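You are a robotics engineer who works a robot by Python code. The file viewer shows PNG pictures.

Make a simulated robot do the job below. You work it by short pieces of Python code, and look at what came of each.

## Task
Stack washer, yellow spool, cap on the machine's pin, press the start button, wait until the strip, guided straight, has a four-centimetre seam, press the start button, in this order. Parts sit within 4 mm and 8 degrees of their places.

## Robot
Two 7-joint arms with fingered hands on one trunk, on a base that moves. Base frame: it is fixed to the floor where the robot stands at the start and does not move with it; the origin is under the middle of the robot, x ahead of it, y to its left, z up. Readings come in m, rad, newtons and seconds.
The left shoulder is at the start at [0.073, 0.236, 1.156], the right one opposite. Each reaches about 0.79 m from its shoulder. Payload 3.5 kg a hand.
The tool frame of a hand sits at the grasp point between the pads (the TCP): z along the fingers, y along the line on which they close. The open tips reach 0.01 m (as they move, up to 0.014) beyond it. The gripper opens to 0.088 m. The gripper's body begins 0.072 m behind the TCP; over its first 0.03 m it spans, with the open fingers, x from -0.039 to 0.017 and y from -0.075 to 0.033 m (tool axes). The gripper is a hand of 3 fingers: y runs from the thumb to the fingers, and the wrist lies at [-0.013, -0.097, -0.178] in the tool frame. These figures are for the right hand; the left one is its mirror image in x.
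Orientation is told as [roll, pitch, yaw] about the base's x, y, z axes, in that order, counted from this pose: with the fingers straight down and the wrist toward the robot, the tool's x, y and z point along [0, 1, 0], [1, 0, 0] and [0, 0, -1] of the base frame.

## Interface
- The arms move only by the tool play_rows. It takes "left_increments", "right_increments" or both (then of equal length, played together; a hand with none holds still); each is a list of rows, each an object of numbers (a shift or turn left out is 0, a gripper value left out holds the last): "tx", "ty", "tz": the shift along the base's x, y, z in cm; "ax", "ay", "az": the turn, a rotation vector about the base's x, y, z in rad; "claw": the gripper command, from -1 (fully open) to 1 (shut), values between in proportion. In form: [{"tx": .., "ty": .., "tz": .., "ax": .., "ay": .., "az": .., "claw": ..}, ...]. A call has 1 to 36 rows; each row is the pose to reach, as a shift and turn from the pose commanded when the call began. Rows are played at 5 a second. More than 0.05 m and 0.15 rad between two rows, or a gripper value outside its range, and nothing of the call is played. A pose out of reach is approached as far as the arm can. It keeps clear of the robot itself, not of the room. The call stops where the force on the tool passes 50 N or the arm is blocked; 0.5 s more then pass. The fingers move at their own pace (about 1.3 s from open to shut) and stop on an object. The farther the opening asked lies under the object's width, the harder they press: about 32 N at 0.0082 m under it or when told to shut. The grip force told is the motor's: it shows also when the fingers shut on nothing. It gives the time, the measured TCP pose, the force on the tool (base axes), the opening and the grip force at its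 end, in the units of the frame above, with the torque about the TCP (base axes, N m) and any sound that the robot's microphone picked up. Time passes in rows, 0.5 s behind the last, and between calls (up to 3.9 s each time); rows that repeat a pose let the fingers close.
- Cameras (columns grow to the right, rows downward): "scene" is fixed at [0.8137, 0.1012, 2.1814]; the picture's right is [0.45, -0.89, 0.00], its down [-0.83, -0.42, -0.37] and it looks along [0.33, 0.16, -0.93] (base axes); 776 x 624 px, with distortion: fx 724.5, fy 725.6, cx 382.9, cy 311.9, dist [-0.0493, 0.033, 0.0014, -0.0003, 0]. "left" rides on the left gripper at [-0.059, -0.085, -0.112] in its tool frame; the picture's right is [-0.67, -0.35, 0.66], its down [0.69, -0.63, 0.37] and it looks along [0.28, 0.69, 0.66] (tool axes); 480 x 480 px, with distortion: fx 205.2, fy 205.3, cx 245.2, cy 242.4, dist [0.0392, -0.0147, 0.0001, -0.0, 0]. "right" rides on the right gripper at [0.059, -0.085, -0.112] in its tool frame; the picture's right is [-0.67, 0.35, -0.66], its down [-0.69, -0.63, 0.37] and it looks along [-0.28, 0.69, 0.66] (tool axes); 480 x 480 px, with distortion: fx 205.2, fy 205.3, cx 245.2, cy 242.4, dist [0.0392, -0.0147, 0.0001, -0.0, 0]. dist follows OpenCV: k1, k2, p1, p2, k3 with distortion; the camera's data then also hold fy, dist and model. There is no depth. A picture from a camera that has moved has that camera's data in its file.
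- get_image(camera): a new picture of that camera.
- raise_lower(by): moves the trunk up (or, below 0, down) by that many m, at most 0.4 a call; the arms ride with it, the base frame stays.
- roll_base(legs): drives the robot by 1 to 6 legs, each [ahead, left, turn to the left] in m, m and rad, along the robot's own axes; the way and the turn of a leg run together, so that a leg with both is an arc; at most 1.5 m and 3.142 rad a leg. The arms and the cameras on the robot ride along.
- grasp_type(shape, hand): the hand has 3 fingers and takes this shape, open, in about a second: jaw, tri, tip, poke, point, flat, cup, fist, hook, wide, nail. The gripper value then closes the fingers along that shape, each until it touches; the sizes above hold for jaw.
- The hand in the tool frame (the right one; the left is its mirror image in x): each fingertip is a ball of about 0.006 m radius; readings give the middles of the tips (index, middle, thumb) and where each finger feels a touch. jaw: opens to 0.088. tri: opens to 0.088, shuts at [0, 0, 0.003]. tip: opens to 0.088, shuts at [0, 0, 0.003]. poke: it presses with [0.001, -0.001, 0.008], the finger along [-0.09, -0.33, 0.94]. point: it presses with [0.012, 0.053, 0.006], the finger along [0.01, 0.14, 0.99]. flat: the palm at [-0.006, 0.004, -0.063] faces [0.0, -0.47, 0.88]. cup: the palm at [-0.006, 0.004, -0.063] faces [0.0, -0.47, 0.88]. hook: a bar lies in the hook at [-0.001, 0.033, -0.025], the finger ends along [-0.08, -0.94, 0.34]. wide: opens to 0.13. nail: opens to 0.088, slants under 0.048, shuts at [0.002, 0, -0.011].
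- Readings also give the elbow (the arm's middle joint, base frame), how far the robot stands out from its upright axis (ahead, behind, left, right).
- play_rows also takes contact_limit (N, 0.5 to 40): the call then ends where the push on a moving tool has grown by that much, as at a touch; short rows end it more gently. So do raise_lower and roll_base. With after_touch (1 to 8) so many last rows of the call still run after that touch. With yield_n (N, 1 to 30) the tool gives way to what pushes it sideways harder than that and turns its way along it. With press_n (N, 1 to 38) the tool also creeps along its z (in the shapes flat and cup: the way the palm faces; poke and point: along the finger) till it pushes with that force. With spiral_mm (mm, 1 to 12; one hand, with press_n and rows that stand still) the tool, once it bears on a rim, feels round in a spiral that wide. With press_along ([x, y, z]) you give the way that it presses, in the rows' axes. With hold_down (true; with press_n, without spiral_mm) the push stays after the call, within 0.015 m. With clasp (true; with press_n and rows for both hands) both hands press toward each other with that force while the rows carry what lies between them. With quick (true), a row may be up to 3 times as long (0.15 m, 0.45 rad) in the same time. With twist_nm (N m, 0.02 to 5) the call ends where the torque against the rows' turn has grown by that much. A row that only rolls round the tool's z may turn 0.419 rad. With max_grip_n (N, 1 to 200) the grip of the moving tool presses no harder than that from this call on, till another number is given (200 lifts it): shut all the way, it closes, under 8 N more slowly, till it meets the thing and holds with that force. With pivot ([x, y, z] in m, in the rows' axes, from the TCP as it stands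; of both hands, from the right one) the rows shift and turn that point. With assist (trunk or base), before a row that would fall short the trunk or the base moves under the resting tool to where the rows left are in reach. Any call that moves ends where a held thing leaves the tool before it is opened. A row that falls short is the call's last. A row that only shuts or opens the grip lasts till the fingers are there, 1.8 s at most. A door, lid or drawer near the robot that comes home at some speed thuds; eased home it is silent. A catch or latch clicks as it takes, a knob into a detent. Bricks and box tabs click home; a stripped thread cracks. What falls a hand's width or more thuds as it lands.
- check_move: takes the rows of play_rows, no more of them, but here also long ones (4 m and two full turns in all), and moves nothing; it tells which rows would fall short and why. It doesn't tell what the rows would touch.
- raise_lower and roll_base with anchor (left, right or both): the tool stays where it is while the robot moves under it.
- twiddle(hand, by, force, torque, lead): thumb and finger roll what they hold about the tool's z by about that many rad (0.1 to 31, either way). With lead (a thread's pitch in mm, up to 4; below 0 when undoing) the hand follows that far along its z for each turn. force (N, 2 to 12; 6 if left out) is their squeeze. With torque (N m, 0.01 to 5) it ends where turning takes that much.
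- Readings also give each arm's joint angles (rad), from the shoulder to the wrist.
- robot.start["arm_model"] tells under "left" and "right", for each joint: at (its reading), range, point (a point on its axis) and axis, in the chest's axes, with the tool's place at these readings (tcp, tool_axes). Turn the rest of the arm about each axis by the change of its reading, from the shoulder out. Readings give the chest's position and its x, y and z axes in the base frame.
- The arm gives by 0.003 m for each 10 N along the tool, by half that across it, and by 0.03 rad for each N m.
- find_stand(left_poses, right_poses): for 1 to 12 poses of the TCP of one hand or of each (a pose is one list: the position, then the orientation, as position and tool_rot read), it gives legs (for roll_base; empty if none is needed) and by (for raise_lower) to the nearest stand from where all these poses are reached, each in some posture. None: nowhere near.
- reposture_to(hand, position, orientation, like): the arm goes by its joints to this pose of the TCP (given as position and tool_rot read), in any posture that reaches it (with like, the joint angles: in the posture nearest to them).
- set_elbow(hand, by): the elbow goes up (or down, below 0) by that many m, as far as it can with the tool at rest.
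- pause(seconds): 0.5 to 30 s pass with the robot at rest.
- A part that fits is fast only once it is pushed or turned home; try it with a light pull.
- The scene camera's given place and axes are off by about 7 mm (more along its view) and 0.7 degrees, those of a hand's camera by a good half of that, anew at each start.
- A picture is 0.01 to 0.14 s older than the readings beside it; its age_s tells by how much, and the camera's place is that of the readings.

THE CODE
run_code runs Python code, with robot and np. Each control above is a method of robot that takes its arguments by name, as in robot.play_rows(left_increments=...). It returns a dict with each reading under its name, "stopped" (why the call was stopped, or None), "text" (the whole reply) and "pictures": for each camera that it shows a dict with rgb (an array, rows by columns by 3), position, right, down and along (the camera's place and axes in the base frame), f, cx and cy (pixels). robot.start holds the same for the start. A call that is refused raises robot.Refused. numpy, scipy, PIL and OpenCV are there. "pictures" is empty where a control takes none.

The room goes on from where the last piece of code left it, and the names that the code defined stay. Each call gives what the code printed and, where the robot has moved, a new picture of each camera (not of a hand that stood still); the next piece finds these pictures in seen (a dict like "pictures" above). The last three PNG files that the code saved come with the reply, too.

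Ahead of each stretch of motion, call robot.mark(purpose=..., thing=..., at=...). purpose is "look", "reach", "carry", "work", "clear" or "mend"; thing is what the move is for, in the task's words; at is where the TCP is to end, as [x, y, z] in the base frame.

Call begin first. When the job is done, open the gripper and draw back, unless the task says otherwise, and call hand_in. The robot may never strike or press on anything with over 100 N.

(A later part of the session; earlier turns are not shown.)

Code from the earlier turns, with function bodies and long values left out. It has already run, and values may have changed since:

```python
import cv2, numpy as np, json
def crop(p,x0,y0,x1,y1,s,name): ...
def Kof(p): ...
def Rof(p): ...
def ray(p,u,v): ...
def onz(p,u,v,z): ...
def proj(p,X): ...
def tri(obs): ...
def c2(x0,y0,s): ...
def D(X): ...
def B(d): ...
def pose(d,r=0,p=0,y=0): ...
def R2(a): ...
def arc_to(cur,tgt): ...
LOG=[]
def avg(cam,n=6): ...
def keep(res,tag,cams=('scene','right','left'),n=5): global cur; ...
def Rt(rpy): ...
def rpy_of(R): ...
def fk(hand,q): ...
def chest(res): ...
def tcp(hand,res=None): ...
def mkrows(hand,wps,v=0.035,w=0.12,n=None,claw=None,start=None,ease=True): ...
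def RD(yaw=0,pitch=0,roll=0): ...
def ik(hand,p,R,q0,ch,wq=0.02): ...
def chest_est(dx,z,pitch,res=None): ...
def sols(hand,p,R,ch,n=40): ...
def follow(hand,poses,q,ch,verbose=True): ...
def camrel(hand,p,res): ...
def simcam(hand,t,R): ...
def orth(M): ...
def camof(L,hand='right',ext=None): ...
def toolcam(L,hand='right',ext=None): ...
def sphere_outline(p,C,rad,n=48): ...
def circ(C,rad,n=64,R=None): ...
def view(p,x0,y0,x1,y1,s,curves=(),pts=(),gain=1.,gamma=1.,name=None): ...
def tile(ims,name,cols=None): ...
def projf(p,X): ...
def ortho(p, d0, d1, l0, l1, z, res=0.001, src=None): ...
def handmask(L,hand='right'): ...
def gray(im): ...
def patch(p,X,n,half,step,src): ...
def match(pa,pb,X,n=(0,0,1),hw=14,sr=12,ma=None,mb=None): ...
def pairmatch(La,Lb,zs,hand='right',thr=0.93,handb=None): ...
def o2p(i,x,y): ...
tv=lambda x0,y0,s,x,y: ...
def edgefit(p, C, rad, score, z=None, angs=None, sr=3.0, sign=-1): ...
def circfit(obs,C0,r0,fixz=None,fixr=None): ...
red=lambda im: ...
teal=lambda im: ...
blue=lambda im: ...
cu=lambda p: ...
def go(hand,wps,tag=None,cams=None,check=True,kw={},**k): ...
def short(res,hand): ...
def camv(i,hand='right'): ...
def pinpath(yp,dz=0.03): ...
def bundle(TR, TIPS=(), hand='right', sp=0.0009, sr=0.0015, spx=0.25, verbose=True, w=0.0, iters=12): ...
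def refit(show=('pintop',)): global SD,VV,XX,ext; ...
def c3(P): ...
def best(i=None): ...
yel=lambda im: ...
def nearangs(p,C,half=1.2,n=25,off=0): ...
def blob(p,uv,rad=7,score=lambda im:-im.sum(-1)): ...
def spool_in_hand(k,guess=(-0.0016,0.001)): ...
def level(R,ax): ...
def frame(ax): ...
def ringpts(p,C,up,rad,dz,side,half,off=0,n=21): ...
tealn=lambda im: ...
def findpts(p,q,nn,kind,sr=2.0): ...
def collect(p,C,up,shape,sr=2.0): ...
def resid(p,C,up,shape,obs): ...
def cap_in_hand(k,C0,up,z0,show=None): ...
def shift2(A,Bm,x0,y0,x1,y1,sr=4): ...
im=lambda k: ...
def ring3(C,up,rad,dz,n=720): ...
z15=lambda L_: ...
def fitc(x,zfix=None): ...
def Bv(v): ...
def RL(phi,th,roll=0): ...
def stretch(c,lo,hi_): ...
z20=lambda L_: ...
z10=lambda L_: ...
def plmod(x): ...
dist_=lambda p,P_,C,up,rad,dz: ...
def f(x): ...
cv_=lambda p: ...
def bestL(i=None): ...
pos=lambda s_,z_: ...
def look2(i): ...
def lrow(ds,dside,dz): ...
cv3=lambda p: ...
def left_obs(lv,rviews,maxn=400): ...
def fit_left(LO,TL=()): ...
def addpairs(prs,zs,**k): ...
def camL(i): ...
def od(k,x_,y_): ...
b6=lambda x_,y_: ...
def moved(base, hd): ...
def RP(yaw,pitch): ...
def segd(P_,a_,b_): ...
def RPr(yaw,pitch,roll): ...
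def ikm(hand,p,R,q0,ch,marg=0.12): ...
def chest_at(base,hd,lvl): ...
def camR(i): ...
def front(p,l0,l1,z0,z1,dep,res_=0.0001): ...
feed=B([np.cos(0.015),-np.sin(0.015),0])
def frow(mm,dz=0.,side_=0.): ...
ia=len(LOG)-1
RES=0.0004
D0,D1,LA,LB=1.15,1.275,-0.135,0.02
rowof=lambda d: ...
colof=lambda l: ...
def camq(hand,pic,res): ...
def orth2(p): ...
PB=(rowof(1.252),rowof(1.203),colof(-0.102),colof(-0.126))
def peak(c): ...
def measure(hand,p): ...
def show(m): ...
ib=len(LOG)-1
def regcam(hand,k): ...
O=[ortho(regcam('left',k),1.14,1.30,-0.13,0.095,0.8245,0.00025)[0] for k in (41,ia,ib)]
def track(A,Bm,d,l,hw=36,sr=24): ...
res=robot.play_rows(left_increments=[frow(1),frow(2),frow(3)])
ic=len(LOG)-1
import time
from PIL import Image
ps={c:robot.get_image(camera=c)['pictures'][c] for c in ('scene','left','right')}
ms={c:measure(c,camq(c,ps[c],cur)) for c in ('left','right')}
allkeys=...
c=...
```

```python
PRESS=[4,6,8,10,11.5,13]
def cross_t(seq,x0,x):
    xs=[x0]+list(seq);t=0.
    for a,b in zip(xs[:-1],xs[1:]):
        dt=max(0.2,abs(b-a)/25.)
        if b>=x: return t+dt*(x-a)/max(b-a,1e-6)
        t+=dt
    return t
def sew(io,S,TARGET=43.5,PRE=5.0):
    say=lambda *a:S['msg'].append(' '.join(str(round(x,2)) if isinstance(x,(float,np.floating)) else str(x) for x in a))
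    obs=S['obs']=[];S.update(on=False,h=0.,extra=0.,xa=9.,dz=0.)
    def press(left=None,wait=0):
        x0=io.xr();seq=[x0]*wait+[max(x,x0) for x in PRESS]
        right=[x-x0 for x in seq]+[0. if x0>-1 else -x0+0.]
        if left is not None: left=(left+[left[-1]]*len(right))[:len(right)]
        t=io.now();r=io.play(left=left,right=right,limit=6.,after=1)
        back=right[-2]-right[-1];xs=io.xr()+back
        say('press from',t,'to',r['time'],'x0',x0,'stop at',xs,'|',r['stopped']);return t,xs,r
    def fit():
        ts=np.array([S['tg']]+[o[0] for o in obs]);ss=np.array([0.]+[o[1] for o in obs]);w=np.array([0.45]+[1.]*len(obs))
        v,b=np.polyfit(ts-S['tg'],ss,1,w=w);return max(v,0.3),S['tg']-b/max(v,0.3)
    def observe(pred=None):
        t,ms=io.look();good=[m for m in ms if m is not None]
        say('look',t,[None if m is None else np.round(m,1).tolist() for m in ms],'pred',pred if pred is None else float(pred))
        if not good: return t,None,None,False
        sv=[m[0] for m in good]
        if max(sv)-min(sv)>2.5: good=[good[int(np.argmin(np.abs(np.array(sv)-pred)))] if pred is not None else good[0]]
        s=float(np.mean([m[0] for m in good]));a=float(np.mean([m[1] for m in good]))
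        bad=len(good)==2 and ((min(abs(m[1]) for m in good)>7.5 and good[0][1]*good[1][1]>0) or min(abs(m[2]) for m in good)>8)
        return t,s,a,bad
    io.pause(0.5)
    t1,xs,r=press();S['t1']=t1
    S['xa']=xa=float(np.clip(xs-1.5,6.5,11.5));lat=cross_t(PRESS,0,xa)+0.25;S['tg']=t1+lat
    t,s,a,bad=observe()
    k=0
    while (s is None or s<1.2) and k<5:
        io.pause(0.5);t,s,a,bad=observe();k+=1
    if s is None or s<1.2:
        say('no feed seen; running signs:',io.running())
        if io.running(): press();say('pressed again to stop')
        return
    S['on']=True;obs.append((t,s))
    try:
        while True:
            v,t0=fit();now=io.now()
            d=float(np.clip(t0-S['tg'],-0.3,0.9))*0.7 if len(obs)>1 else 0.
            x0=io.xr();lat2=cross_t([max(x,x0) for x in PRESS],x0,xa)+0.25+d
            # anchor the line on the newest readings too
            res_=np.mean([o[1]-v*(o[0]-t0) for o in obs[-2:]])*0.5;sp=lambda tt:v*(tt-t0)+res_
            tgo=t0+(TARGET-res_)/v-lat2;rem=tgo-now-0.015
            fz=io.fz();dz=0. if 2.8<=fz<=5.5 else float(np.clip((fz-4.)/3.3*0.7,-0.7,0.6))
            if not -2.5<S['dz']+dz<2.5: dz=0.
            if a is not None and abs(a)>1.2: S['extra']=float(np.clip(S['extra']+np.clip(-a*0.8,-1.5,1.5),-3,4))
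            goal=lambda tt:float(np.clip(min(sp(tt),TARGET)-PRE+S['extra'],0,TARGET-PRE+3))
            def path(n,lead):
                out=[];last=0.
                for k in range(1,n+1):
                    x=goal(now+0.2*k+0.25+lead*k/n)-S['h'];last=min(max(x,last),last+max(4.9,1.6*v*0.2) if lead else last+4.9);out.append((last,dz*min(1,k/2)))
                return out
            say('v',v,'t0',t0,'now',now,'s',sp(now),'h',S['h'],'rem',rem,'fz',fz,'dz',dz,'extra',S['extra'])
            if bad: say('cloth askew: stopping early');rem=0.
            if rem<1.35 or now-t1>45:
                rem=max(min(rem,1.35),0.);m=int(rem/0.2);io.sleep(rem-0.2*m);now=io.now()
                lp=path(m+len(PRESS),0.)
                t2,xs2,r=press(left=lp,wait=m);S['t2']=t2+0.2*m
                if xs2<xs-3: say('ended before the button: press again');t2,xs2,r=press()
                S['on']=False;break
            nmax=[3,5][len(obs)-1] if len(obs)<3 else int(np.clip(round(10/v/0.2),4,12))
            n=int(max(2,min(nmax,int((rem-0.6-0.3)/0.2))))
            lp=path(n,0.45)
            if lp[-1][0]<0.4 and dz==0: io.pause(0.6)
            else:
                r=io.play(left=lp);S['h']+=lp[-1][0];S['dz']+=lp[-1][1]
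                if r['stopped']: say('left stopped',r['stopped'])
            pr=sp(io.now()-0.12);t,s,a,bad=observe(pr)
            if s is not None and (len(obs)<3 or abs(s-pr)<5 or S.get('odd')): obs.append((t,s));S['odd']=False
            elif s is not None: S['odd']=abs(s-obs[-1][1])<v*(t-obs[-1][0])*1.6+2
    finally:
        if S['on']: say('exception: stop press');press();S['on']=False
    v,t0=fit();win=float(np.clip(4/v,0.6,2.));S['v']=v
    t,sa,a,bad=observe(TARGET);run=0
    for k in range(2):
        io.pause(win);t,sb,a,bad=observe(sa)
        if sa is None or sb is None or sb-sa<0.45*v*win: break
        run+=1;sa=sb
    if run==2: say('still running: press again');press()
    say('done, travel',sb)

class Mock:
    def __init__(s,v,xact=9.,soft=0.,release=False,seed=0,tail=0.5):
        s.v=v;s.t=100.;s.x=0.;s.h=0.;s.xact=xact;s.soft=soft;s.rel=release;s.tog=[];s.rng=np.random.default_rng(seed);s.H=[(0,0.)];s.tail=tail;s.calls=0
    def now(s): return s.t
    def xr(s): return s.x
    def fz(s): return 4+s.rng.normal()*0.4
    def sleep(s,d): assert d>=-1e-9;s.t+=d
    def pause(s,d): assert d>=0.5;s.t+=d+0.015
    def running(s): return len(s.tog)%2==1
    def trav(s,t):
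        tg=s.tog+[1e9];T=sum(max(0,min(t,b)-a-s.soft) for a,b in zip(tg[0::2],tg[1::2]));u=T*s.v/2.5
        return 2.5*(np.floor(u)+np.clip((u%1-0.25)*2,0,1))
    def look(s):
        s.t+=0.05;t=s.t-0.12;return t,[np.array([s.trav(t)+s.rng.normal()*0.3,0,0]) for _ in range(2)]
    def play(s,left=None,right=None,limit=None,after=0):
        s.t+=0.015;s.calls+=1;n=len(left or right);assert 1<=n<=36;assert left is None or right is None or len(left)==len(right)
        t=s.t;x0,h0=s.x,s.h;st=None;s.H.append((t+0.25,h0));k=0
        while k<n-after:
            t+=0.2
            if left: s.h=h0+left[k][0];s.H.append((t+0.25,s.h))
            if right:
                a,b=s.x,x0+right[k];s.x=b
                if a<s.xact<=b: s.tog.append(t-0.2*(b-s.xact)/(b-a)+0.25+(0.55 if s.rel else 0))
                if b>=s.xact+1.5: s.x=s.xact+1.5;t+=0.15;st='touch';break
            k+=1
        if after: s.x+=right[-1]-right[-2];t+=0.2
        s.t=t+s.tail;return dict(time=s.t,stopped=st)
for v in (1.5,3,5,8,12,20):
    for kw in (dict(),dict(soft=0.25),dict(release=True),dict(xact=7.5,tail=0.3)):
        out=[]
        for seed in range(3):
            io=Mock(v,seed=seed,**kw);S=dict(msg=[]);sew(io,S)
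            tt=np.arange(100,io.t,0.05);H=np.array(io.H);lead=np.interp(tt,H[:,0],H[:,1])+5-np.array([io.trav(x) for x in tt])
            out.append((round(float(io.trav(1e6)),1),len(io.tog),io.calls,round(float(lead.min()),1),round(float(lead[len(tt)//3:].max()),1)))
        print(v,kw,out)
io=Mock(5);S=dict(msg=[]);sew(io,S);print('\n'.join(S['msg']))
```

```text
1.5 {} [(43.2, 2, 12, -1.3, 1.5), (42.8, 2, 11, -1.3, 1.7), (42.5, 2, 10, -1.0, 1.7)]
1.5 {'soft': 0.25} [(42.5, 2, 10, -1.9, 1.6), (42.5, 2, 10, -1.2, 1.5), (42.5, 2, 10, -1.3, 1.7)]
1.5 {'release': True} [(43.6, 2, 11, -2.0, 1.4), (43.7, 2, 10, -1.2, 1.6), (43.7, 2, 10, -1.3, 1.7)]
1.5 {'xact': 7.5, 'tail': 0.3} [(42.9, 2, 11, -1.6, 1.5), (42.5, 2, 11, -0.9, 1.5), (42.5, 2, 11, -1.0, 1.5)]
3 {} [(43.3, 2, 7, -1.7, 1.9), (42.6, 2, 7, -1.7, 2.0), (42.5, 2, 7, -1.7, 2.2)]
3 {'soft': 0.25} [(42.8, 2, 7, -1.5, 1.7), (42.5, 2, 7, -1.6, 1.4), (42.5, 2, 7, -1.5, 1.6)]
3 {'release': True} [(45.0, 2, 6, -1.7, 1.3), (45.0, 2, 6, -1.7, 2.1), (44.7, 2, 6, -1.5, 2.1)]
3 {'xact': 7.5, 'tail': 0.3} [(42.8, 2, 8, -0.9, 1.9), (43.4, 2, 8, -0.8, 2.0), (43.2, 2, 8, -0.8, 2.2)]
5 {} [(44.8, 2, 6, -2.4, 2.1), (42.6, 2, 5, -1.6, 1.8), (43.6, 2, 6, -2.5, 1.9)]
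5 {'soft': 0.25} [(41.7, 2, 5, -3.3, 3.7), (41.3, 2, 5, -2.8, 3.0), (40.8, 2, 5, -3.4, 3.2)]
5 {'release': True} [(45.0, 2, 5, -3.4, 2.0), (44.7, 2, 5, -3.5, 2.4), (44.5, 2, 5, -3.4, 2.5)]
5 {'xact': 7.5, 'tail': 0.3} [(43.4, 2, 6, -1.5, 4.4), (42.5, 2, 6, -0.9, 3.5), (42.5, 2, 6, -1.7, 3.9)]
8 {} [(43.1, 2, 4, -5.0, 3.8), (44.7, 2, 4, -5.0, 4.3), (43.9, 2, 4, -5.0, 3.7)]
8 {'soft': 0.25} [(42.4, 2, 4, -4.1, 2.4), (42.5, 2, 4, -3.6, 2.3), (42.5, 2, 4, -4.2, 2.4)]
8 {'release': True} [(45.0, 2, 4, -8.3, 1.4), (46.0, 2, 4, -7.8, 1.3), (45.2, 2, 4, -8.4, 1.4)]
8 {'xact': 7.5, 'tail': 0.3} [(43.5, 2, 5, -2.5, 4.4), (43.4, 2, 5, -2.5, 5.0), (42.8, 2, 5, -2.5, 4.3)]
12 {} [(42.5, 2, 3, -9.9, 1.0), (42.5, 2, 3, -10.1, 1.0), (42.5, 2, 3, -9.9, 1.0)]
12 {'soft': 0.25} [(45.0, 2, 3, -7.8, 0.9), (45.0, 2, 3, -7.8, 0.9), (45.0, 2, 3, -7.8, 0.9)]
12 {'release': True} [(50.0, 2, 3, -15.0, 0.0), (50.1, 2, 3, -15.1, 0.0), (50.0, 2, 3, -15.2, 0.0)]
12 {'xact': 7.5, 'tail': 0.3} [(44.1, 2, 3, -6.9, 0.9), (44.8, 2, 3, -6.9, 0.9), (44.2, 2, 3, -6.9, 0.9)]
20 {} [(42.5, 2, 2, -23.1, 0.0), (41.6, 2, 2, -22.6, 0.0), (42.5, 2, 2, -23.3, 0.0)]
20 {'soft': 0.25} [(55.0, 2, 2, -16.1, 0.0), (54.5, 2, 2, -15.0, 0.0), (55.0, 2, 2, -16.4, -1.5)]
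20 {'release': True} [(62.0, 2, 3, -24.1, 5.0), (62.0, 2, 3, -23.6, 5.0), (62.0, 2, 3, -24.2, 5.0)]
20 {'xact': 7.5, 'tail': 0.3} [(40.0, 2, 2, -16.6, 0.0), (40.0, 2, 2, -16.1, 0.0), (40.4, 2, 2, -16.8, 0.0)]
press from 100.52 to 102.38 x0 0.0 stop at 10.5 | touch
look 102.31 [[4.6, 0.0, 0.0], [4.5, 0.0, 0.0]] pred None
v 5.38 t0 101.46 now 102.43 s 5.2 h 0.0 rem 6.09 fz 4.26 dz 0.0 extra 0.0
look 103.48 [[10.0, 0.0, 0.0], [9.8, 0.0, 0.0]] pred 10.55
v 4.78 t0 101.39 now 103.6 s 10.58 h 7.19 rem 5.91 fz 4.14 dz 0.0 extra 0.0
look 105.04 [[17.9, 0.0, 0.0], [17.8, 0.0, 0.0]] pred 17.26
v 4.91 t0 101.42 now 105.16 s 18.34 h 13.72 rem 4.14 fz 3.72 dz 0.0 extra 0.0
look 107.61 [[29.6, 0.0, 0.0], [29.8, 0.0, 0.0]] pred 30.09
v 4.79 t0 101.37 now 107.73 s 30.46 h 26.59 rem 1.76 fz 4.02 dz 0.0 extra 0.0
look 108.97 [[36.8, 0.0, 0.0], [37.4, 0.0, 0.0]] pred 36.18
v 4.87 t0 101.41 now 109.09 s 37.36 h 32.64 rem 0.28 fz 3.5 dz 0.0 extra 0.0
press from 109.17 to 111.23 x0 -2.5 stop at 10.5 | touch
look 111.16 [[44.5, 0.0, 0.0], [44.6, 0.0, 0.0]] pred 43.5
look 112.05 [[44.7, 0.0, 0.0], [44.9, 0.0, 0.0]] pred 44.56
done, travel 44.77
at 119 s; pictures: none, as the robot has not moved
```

```python
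class Real:
    BASE=dict(right=(1171.23,0.55,-93.68),left=(1168.13,0.05,-91.83))
    def __init__(s):
        s.r=cur;s.p0=np.array(cur['right_position'],float);s.l0=np.array(cur['left_position'],float);s.frames=[];s.res=[];s.tt=cur['time'];s.w=time.time();s.mk=None
    def _call(s,f,**kw):
        s.tt+=time.time()-s.w;r=f(**kw);s.w=time.time();s.tt+=0.015
        if isinstance(r,dict) and 'time' in r and 'left_position' in r:
            global cur
            r={k:v for k,v in r.items() if k!='pictures'};s.r=cur=r;s.tt=r['time'];s.res.append(r)
        return r
    def now(s): return s.tt+time.time()-s.w
    def xr(s): return float((np.array(s.r['right_position'])-s.p0)@feed*1e3)
    def fz(s): return float(s.r['left_ft_force'][2])
    def sleep(s,d):
        if d>0.01: time.sleep(d)
    def pause(s,d): s._call(robot.pause,seconds=float(d))
    def look(s):
        out=[];fr=dict(r=s.r);ts=[]
        for c in ('right','left'):
            p=s._call(robot.get_image,camera=c)['pictures'][c];fr[c]=p;ts.append(s.tt-p.get('age_s',0.11))
        for c in ('right','left'):
            try:
                m=measure(c,camq(c,fr[c],s.r));b=s.BASE[c];fr['m'+c]=m
                o=np.array([m['front']-b[0],m['ang']-b[1],m['side']-b[2]]) if m['ok'] else None
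                out.append(o if o is not None and np.isfinite(o).all() and -4<o[0]<75 else None)
            except Exception as e: out.append(None)
        fr['t']=float(np.mean(ts));s.frames.append(fr);return fr['t'],out
    def ndiff(s):
        a=[cv2.GaussianBlur(f['left']['rgb'][85:150,290:350].astype(np.float32).mean(2),(0,0),1.2) for f in s.frames[-4:]]
        return max(float(np.percentile(np.abs(x-y),99)) for x,y in zip(a[:-1],a[1:]))
    def running(s): return s.ndiff()>14
    def play(s,left=None,right=None,limit=None,after=0):
        mk='start button' if right is not None else 'strip'
        if mk!=s.mk:
            at=s.p0+feed*0.010 if right is not None else s.l0+feed*0.039
            s._call(robot.mark,purpose='work',thing=mk,at=[float(round(x,4)) for x in at]);s.mk=mk
        kw={}
        if left is not None: kw['left_increments']=[frow(x,dz) for x,dz in left]
        if right is not None: kw['right_increments']=[frow(x) for x in right]
        if limit: kw['contact_limit']=limit
        if after: kw['after_touch']=int(after)
        return s._call(robot.play_rows,**kw)
io=Real()
for k in range(4): print(io.look())
print(io.ndiff(),io.xr(),io.fz(),io.now())
```

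```text
(119.31569514560701, [array([-0.0031,  0.6133,  0.0214]), array([ 0.0098,  0.6036, -0.0082])])
(119.3717191295624, [array([0.0207, 0.6223, 0.0207]), array([0.0109, 0.6048, 0.0004])])
(119.43103543567659, [array([-0.0125,  0.6173,  0.0256]), array([ 0.0041,  0.6035, -0.0058])])
(119.49267393875124, [array([0.0028, 0.6021, 0.0327]), array([0.008 , 0.6047, 0.0025])])
25.20446014404297 0.0 3.6 119.64327573776245
at 119 s; pictures: none, as the robot has not moved
```

```python
for k in range(4): io.look()
a=[f['left']['rgb'][80:160,280:360] for f in io.frames]
Image.fromarray(np.vstack([np.hstack([cv2.resize(x,None,fx=4,fy=4,interpolation=cv2.INTER_CUBIC) for x in a[i:i+4]]) for i in (0,4)])).save('n.png')
g=[cv2.GaussianBlur(f['left']['rgb'][85:150,290:350].astype(np.float32).mean(2),(0,0),1.2) for f in io.frames]
print([round(float(x.mean()),1) for x in g],[round(float(np.percentile(np.abs(x-y),99)),1) for x,y in zip(g[:-1],g[1:])],[f['left']['age_s'] for f in io.frames])
```

```text
[118.9, 119.5, 106.2, 116.2, 119.3, 125.2, 123.1, 123.4] [1.4, 25.2, 19.0, 5.8, 10.9, 3.8, 1.0] [0.102, 0.102, 0.102, 0.102, 0.102, 0.102, 0.102, 0.102]
at 119 s; pictures: n.png
```

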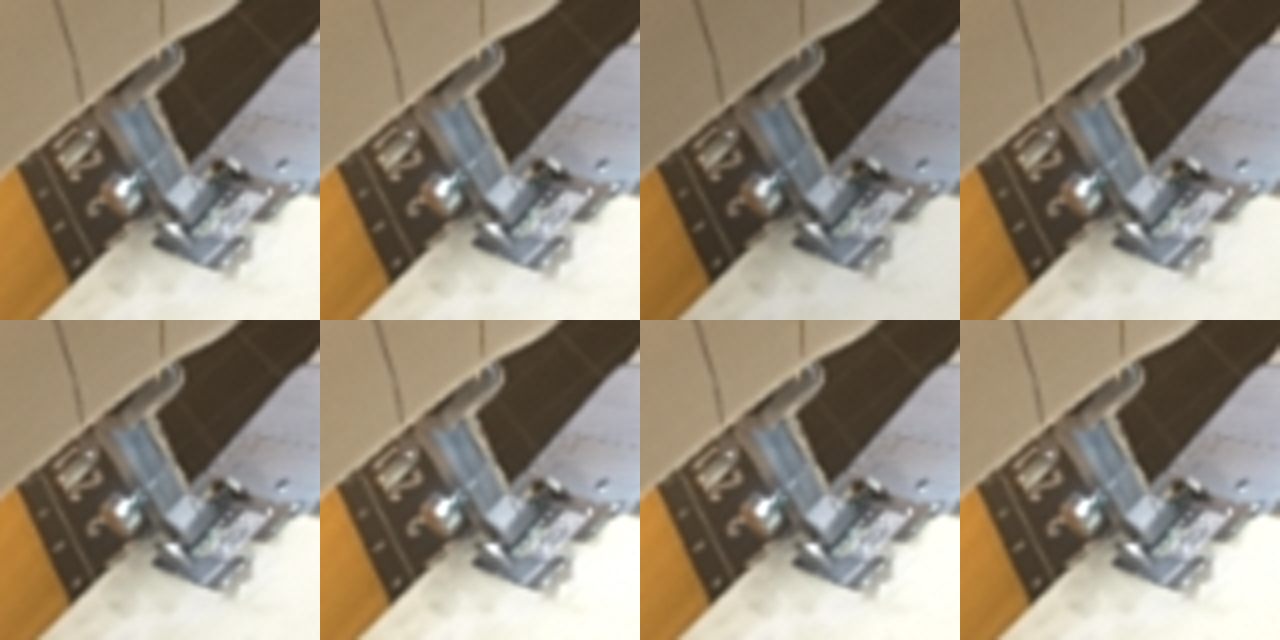

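```python
def _nd(s,n=4):
    a=[cv2.GaussianBlur(f['left']['rgb'][85:135,295:345].astype(np.float32).mean(2),(0,0),1.0) for f in s.frames[-n:]];a=[x/x.mean()*110 for x in a]
    return max(float(np.percentile(np.abs(x-y),99)) for x,y in zip(a[:-1],a[1:]))
Real.ndiff=_nd
def _run(s):
    snd=[l for l in s.r['text'].split('\n') if any(w in l.lower() for w in ('sound','heard','microphone','whirr','rattl','hum'))and 'thumb' not in l.lower()]
    return s.ndiff()>14 or len(snd)>0
Real.running=_run
print(io.ndiff(8),io.running())
print([l for L_ in LOG for l in L_['res']['text'].split('\n') if any(w in l.lower() for w in ('sound','heard','microphone','click','thud'))])
```

```text
1.5229147672653198 False
[]
at 119 s; pictures: none, as the robot has not moved
```

```python
import traceback
io=Real();S=dict(msg=[]);w0=time.time()
try:
    sew(io,S,TARGET=44.0)
except Exception:
    print(traceback.format_exc())
print('\n'.join(S['msg']));print('wall',time.time()-w0)
std=('left_position','left_tool','left_moment','left_grip','left_grasp','left_shape','left_fingertips','left_joint','left_elbow','right_position','right_tool','right_moment','right_grip','right_grasp','right_shape','right_fingertips','right_joint','right_elbow','left joints','right joints','trunk','robot x','stands','chest')
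for r in io.res:
    print(np.round(D(r['left_position']),4),round(float((np.array(r['right_position'])-io.p0)@feed*1e3),1),' ; '.join(l for l in r['text'].split('\n') if not l.startswith(std)))
fr=io.frames;idx=np.unique(np.linspace(0,len(fr)-1,min(8,len(fr))).round().astype(int))
ims=[np.vstack([fr[i]['mleft']['img'],fr[i]['mright']['img']]) for i in idx if 'mleft' in fr[i] and 'mright' in fr[i]]
while len(ims)%4: ims.append(np.zeros_like(ims[0]))
Image.fromarray(np.vstack([np.hstack(ims[i:i+4]) for i in range(0,len(ims),4)])).save('run.png')
```

```text
press from 119.9 to 121.8 x0 -0.04 stop at 22.36 | stopped in row 7 (right hand): the force on the tool changed by as much as was asked; the commanded pose now lies on the row's line, as far along as the tool got
look 121.7 [[3.0, -0.6, -2.6], [3.3, -1.8, -2.5]] pred None
v 5.64 t0 121.15 now 121.87 s 4.05 h 0.0 rem 5.82 fz 1.9 dz -0.45 extra 0.0
look 122.8 [[7.3, -0.7, -1.9], [7.5, -1.8, -2.1]] pred 9.19
v 4.1 t0 120.99 now 122.96 s 8.11 h 6.38 rem 7.61 fz 2.1 dz -0.4 extra 1.01
look 124.3 [[13.0, -3.2, -2.2], [12.4, -2.4, -2.4]] pred 13.51
v 3.77 t0 120.9 now 124.45 s 13.38 h 11.08 rem 7.03 fz 5.9 dz 0.4 extra 2.51
look 127.2 [[22.1, -3.1, -1.1], [19.5, -1.4, -2.4]] pred 23.67
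v 3.47 t0 120.77 now 127.35 s 22.92 h 22.57 rem 5.01 fz 0.4 dz -0.7 extra 4.0
look 130.1 [[34.0, -4.3, -1.8], [33.0, -2.5, -3.6]] pred 32.39
v 3.58 t0 120.84 now 130.26 s 33.66 h 32.69 rem 1.83 fz 1.6 dz -0.51 extra 4.0
look 131.5 [[39.2, -3.9, -2.1], [36.6, -1.9, -2.7]] pred 38.03
v 3.65 t0 120.89 now 131.66 s 39.4 h 38.03 rem 0.18 fz 5.6 dz 0.34 extra 4.0
press from 131.84 to 133.6 x0 8.79 stop at 14.46 | stopped in row 7 (right hand): the force on the tool changed by as much as was asked; the commanded pose now lies on the row's line, as far along as the tool got
ended before the button: press again
press from 133.6 to 135.5 x0 10.25 stop at 12.91 | None
look 135.42 [[53.0, -9.2, -4.0], [52.3, -6.7, -6.3]] pred 44.0
look 136.62 [[57.1, -11.3, -4.7], [55.8, -8.5, -6.6]] pred 52.66
look 137.71 [[63.5, -14.2, -4.7], [61.5, -10.9, -7.0]] pred 56.44
still running: press again
press from 137.85 to 139.8 x0 10.25 stop at 12.73 | None
done, travel 62.51
wall 318.8321669101715
[1.2048 0.0355 0.8348] -0.0 time: 119.9 ; left_ft_force: [-0.4, 0.8, 4.1] ; left_mean force: [-0.36, 0.11, 4.15] ; right_ft_force: [-1.0, -0.1, -0.7] ; right_mean force: [-0.04, -0.06, 0.08]
[1.2049 0.0352 0.8349] 9.3 time: 121.8 ; left_ft_force: [-0.3, 0.9, 1.9] ; right_ft_force: [-4.1, -3.3, -1.1] ; right_touch: [[0.0084, 0.0565, 0.0048], -, -] ; heard: click ; stopped in row 7 (right hand): the force on the tool changed by as much as was asked; the commanded pose now lies on the row's line, as far along as the tool got
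[1.2102 0.0354 0.8352] 8.1 time: 122.9 ; left_ft_force: [-0.6, 0.3, 2.1] ; right_ft_force: [-4.5, -3.4, -0.9] ; right_touch: [[0.0075, 0.0579, 0.0033], -, -]
[1.2163 0.0343 0.8352] 8.1 time: 124.4 ; left_ft_force: [-0.5, -0.2, 5.9] ; right_ft_force: [-2.9, -3.0, -1.4] ; right_touch: [[0.0086, 0.058, 0.004], -, -]
[1.2274 0.0343 0.8357] 8.3 time: 127.3 ; left_ft_force: [-0.1, -0.4, 0.4] ; right_ft_force: [-3.7, -2.8, -0.9] ; right_touch: [[0.0085, 0.0574, 0.0041], -, -]
[1.2374 0.0336 0.8351] 7.4 time: 130.2 ; left_ft_force: [-0.7, 0.3, 1.6] ; right_ft_force: [-3.7, -2.0, 1.1] ; right_touch: [[0.0086, 0.0588, 0.0034], -, -]
[1.2424 0.0337 0.8344] 8.8 time: 131.6 ; left_ft_force: [-1.0, 0.8, 5.6] ; right_ft_force: [-3.0, -1.2, 0.4] ; right_touch: [[0.0074, 0.0582, 0.0034], -, -]
[1.2485 0.0327 0.8348] 10.3 time: 133.6 ; left_ft_force: [-0.1, 0.8, 2.0] ; right_ft_force: [-3.9, -2.6, -1.4] ; right_touch: [[0.0078, 0.0559, 0.0048], -, -] ; stopped in row 7 (right hand): the force on the tool changed by as much as was asked; the commanded pose now lies on the row's line, as far along as the tool got
[1.2483 0.0327 0.8349] 10.2 time: 135.5 ; left_ft_force: [0.1, -0.9, 1.3] ; right_ft_force: [-5.6, -4.0, -1.7] ; right_touch: [[0.0086, 0.0573, 0.0036], -, -]
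[1.2483 0.0327 0.8349] 10.3 time: 136.7 ; left_ft_force: [0.3, 0.7, 1.0] ; left_mean force: [-0.2, -0.07, 1.78] ; right_ft_force: [-6.3, -4.6, -1.9] ; right_mean force: [-6.78, -4.11, -1.9] ; right_touch: [[0.0089, 0.0564, 0.0036], -, -]
[1.2484 0.0327 0.8349] 10.3 time: 137.8 ; left_ft_force: [0.7, -0.2, 2.3] ; left_mean force: [0.03, -0.09, 1.67] ; right_ft_force: [-7.5, -4.0, -3.1] ; right_mean force: [-6.67, -4.05, -2.03] ; right_touch: [[0.0084, 0.0583, 0.004], -, -]
[1.2482 0.0328 0.8348] 10.0 time: 139.8 ; left_ft_force: [0.5, 0.1, 1.2] ; right_ft_force: [-7.0, -3.9, -1.9] ; right_touch: [[0.0089, 0.0602, 0.003], -, -]
at 140 s; pictures: scene, right, left, run.png
```

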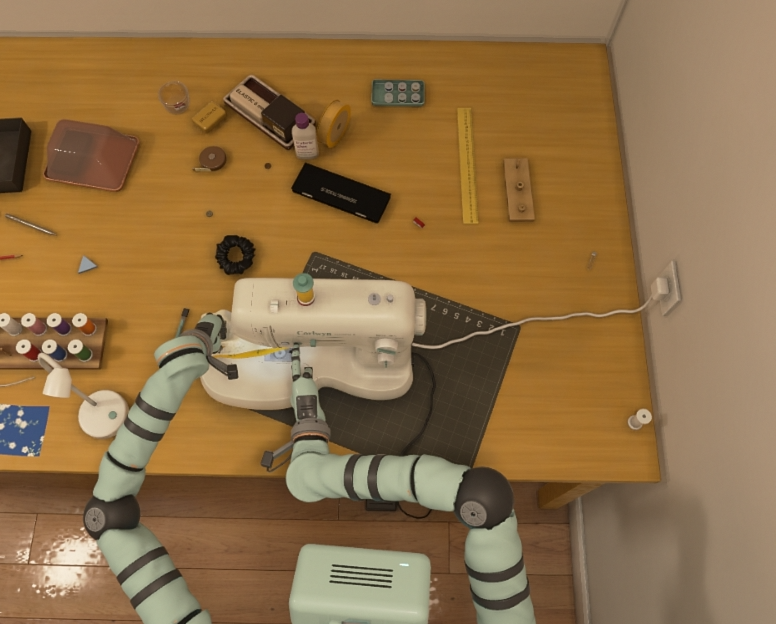

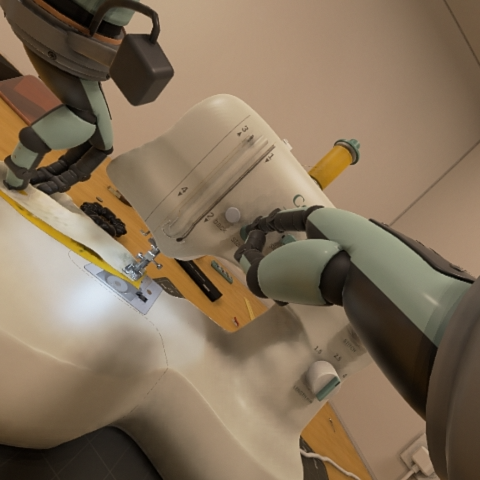

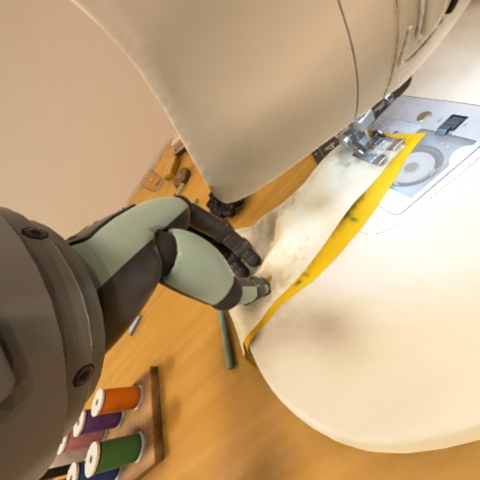

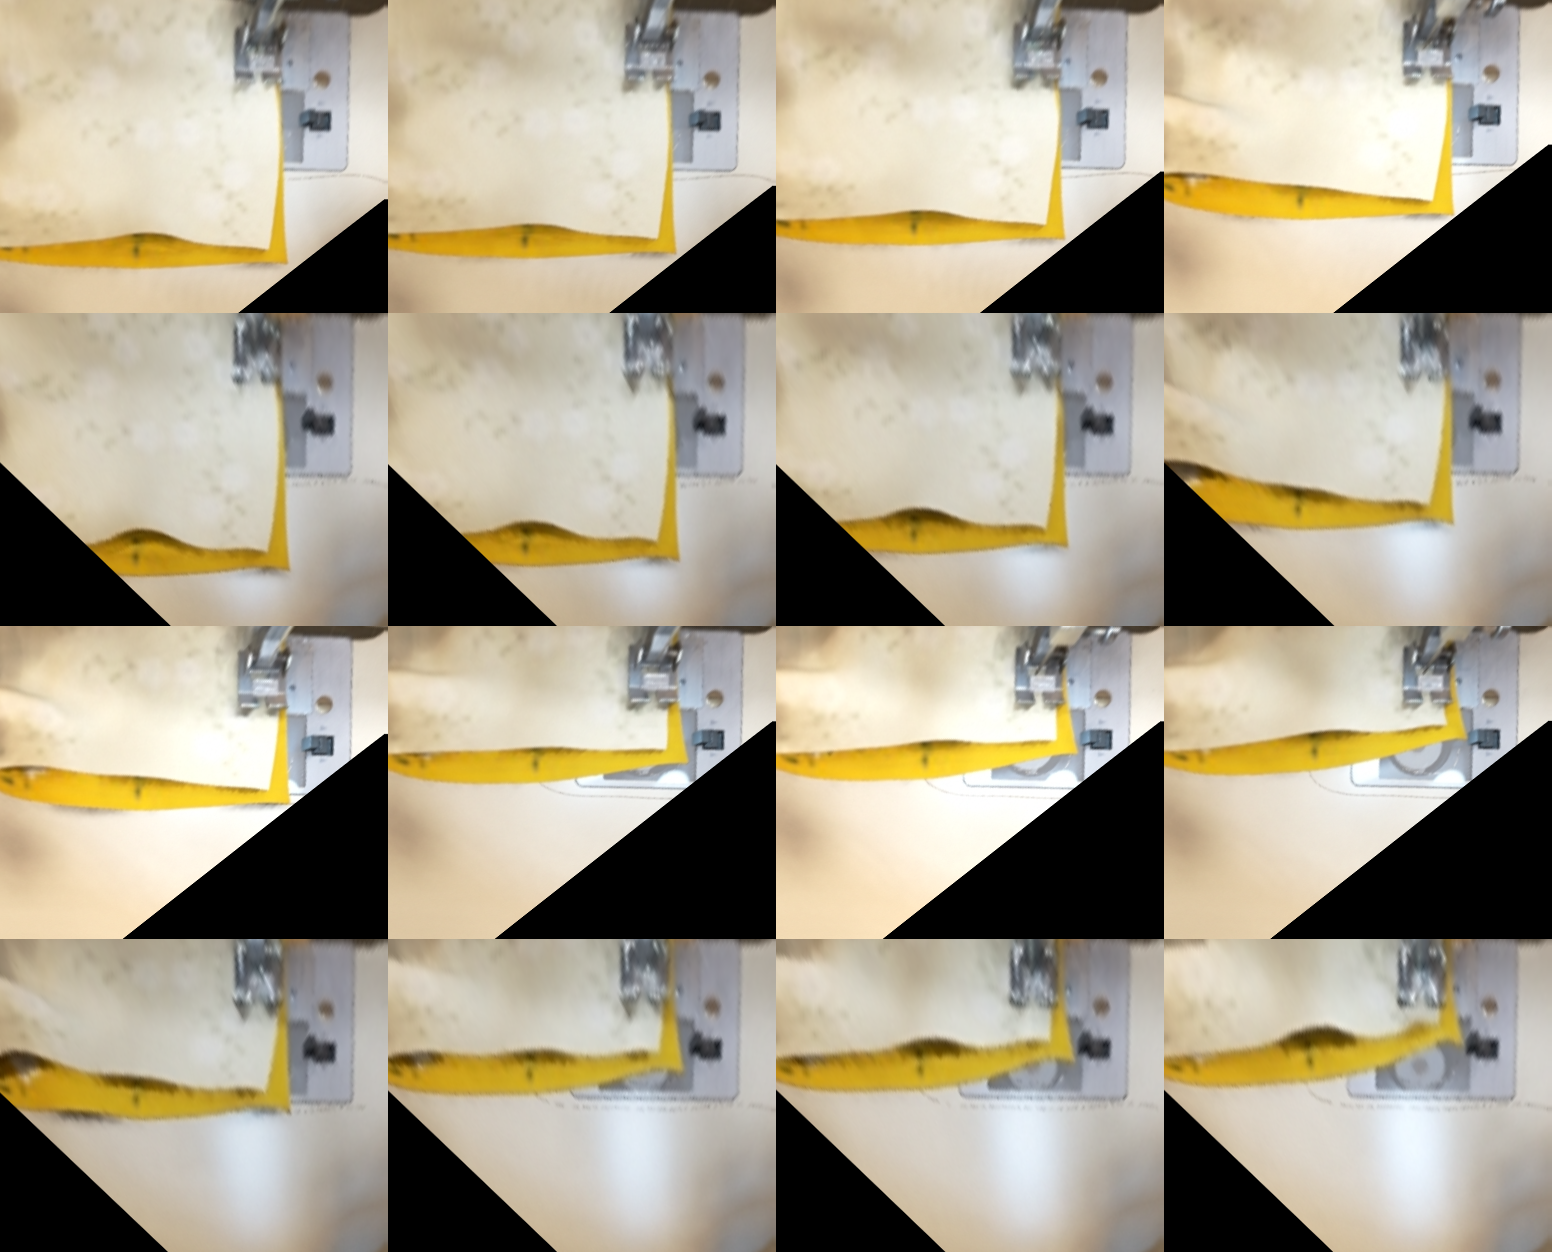

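```python
robot.mark(purpose='mend',thing='start button',at=[float(round(x,4)) for x in io.p0-feed*0.002])
r=io._call(robot.play_rows,right_increments=[frow(x) for x in (-9,-9,3,3,-12)])
def brief(r): print(round(io.xr(),1),' ; '.join(l for l in r['text'].split('\n') if not l.startswith(std)))
brief(r)
n0=len(io.frames)
for k in range(4):
    print(io.look());time.sleep(0.15)
def nd2(fs,cam='right',box=(225,275,135,180)):
    a=[cv2.GaussianBlur(f[cam]['rgb'][box[0]:box[1],box[2]:box[3]].astype(np.float32).mean(2),(0,0),1.0) for f in fs];a=[x/x.mean()*110 for x in a]
    return [round(float(np.percentile(np.abs(x-y),99)),1) for x,y in zip(a[:-1],a[1:])]
print(nd2(io.frames[n0:]),nd2(io.frames[n0:],'left',(85,150,340,410)))
if 'click' not in r['text'] and min(nd2(io.frames[n0:],'left',(85,150,340,410))[1:])>10:
    r=io._call(robot.play_rows,right_increments=[frow(x) for x in (8,14,18,18,0)]);brief(r)
Image.fromarray(np.vstack([np.hstack([cv2.resize(f[c]['rgb'][b[0]:b[0]+130,b[1]:b[1]+130],None,fx=3,fy=3,interpolation=cv2.INTER_CUBIC) for f in io.frames[n0:]]) for c,b in (('left',(70,310)),('right',(200,80)))])).save('n.png')
```

```text
-2.2 time: 141.2 ; left_ft_force: [-0.2, 0.1, 2.7] ; right_ft_force: [0.0, 0.2, 0.7] ; heard: click
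(141.0944457235336, [array([ 64.9366, -13.7743,  11.7903]), array([ 71.6327, -15.4675,  -8.4318])])
(141.32868263339992, [array([ 64.0295, -13.1187,  15.4857]), array([ 71.5947, -15.4647,  -8.44  ])])
(141.54007291889184, [array([ 63.7712, -12.9823,  15.5371]), array([ 71.599 , -15.4594,  -8.4359])])
(141.75610342597952, [array([ 63.9178, -13.1006,  15.4491]), array([ 71.6064, -15.4653,  -8.4436])])
[24.1, 0.8, 1.0] [7.8, 0.7, 0.7]
at 141 s; pictures: scene, right, n.png
```

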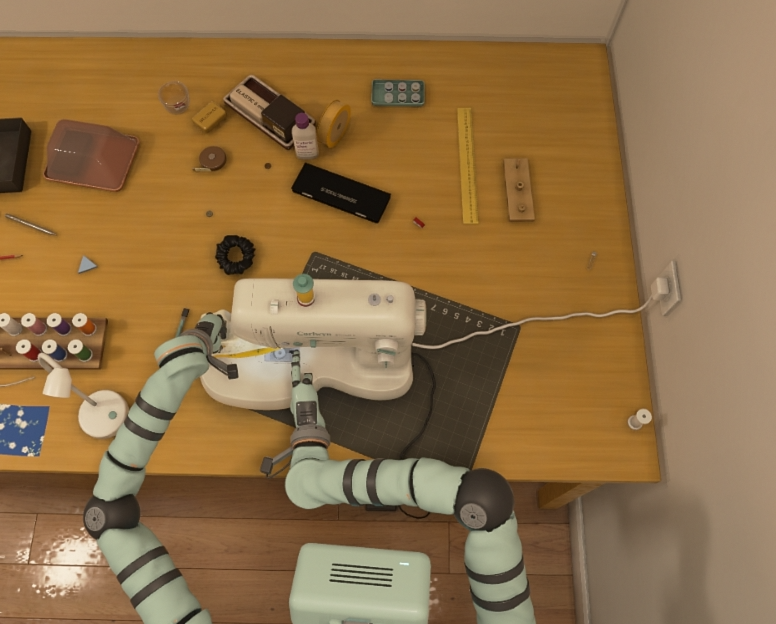

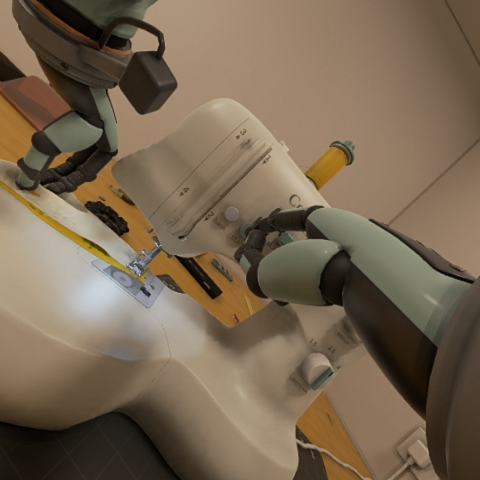

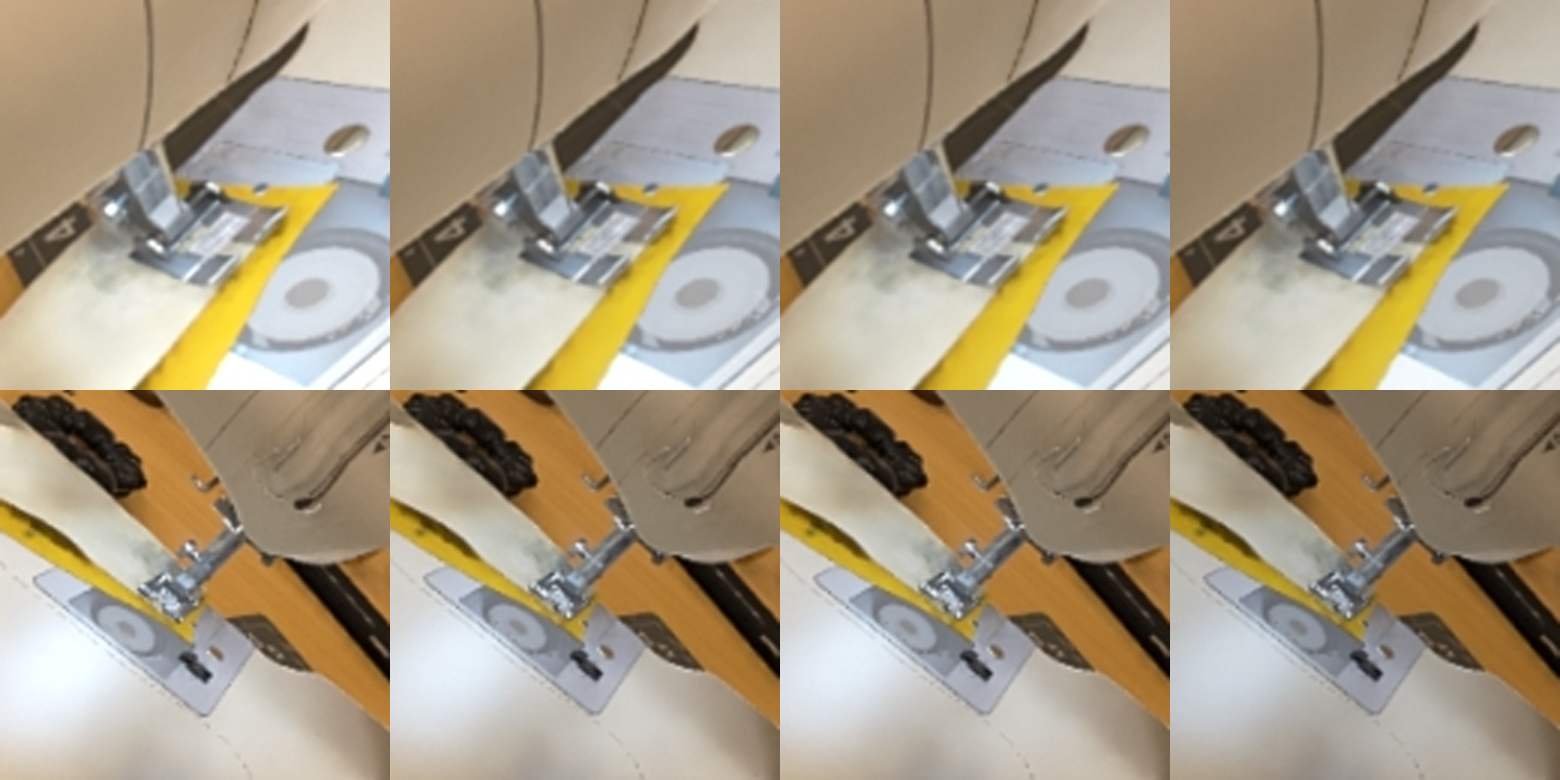

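```python
pics=keep(cur,'stopped',n=4)
Image.fromarray(np.hstack([cv2.resize(pics[c]['rgb'],(900,900),interpolation=cv2.INTER_CUBIC) for c in ('left','right')])).save('lr.png')
s_=pics['scene']['rgb'][250:430,150:400]
Image.fromarray(cv2.resize(s_,None,fx=5,fy=5,interpolation=cv2.INTER_CUBIC)).save('s.png')
fr=io.frames
ims=[]
for f in fr[:9]+[fr[-1]]:
    o=f['mleft']['img'][:, 188:388].copy();o=cv2.resize(o,None,fx=1.6,fy=1.6,interpolation=cv2.INTER_CUBIC)
    cv2.putText(o,'%.1f s=%.0f'%(f['t'],f['mleft']['front']-1168.1),(5,490),0,0.7,(255,0,0),2);ims.append(o)
    print(round(f['t'],1),show(f['mleft']))
Image.fromarray(np.vstack([np.hstack(ims[:5]),np.hstack(ims[5:])])).save('run.png')
```

```text
121.7 {'q': 0.99, 'off': [-0.49000000953674316, 1.0700000524520874], 'ok': True, 'front': 1171.42, 'side': -94.36, 'ang': -1.7, 'ang2': -4.12, 'f40': 1169.3, 'f0': 1170.25}
122.8 {'q': 0.99, 'off': [0.18000000715255737, 1.100000023841858], 'ok': True, 'front': 1175.59, 'side': -93.97, 'ang': -1.78, 'ang2': -3.74, 'f40': 1173.37, 'f0': 1174.42}
124.3 {'q': 0.99, 'off': [0.10000000149011612, 0.2800000011920929], 'ok': True, 'front': 1180.51, 'side': -94.18, 'ang': -2.34, 'ang2': -3.67, 'f40': 1177.82, 'f0': 1178.51}
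127.2 {'q': 0.62, 'off': [0.5, -2.380000114440918], 'ok': True, 'front': 1187.63, 'side': -94.18, 'ang': -1.31, 'ang2': -1.93, 'f40': 1185.6, 'f0': 1188.01}
130.1 {'q': 0.09, 'off': [0.0, 0.0], 'ok': True, 'front': 1201.17, 'side': -95.38, 'ang': -2.44, 'ang2': -2.98, 'f40': 1198.02, 'f0': 1199.95}
131.5 {'q': -0.1, 'off': [0.0, 0.0], 'ok': True, 'front': 1204.72, 'side': -94.51, 'ang': -1.87, 'ang2': -2.46, 'f40': 1201.94, 'f0': 1204.36}
135.4 {'q': -0.2, 'off': [0.0, 0.0], 'ok': True, 'front': 1220.44, 'side': -98.09, 'ang': -6.6, 'ang2': -8.55, 'f40': 1213.1, 'f0': 1213.43}
136.6 {'q': -0.2, 'off': [0.0, 0.0], 'ok': True, 'front': 1223.91, 'side': -98.47, 'ang': -8.42, 'ang2': -10.35, 'f40': 1214.52, 'f0': 1214.26}
137.7 {'q': -0.19, 'off': [0.0, 0.0], 'ok': True, 'front': 1229.66, 'side': -98.88, 'ang': -10.83, 'ang2': -12.96, 'f40': 1218.01, 'f0': 1216.06}
141.8 {'q': -0.18, 'off': [0.0, 0.0], 'ok': True, 'front': 1239.74, 'side': -100.27, 'ang': -15.42, 'ang2': nan, 'f40': 1224.55, 'f0': 1219.46}
at 141 s; pictures: lr.png, s.png, run.png
```

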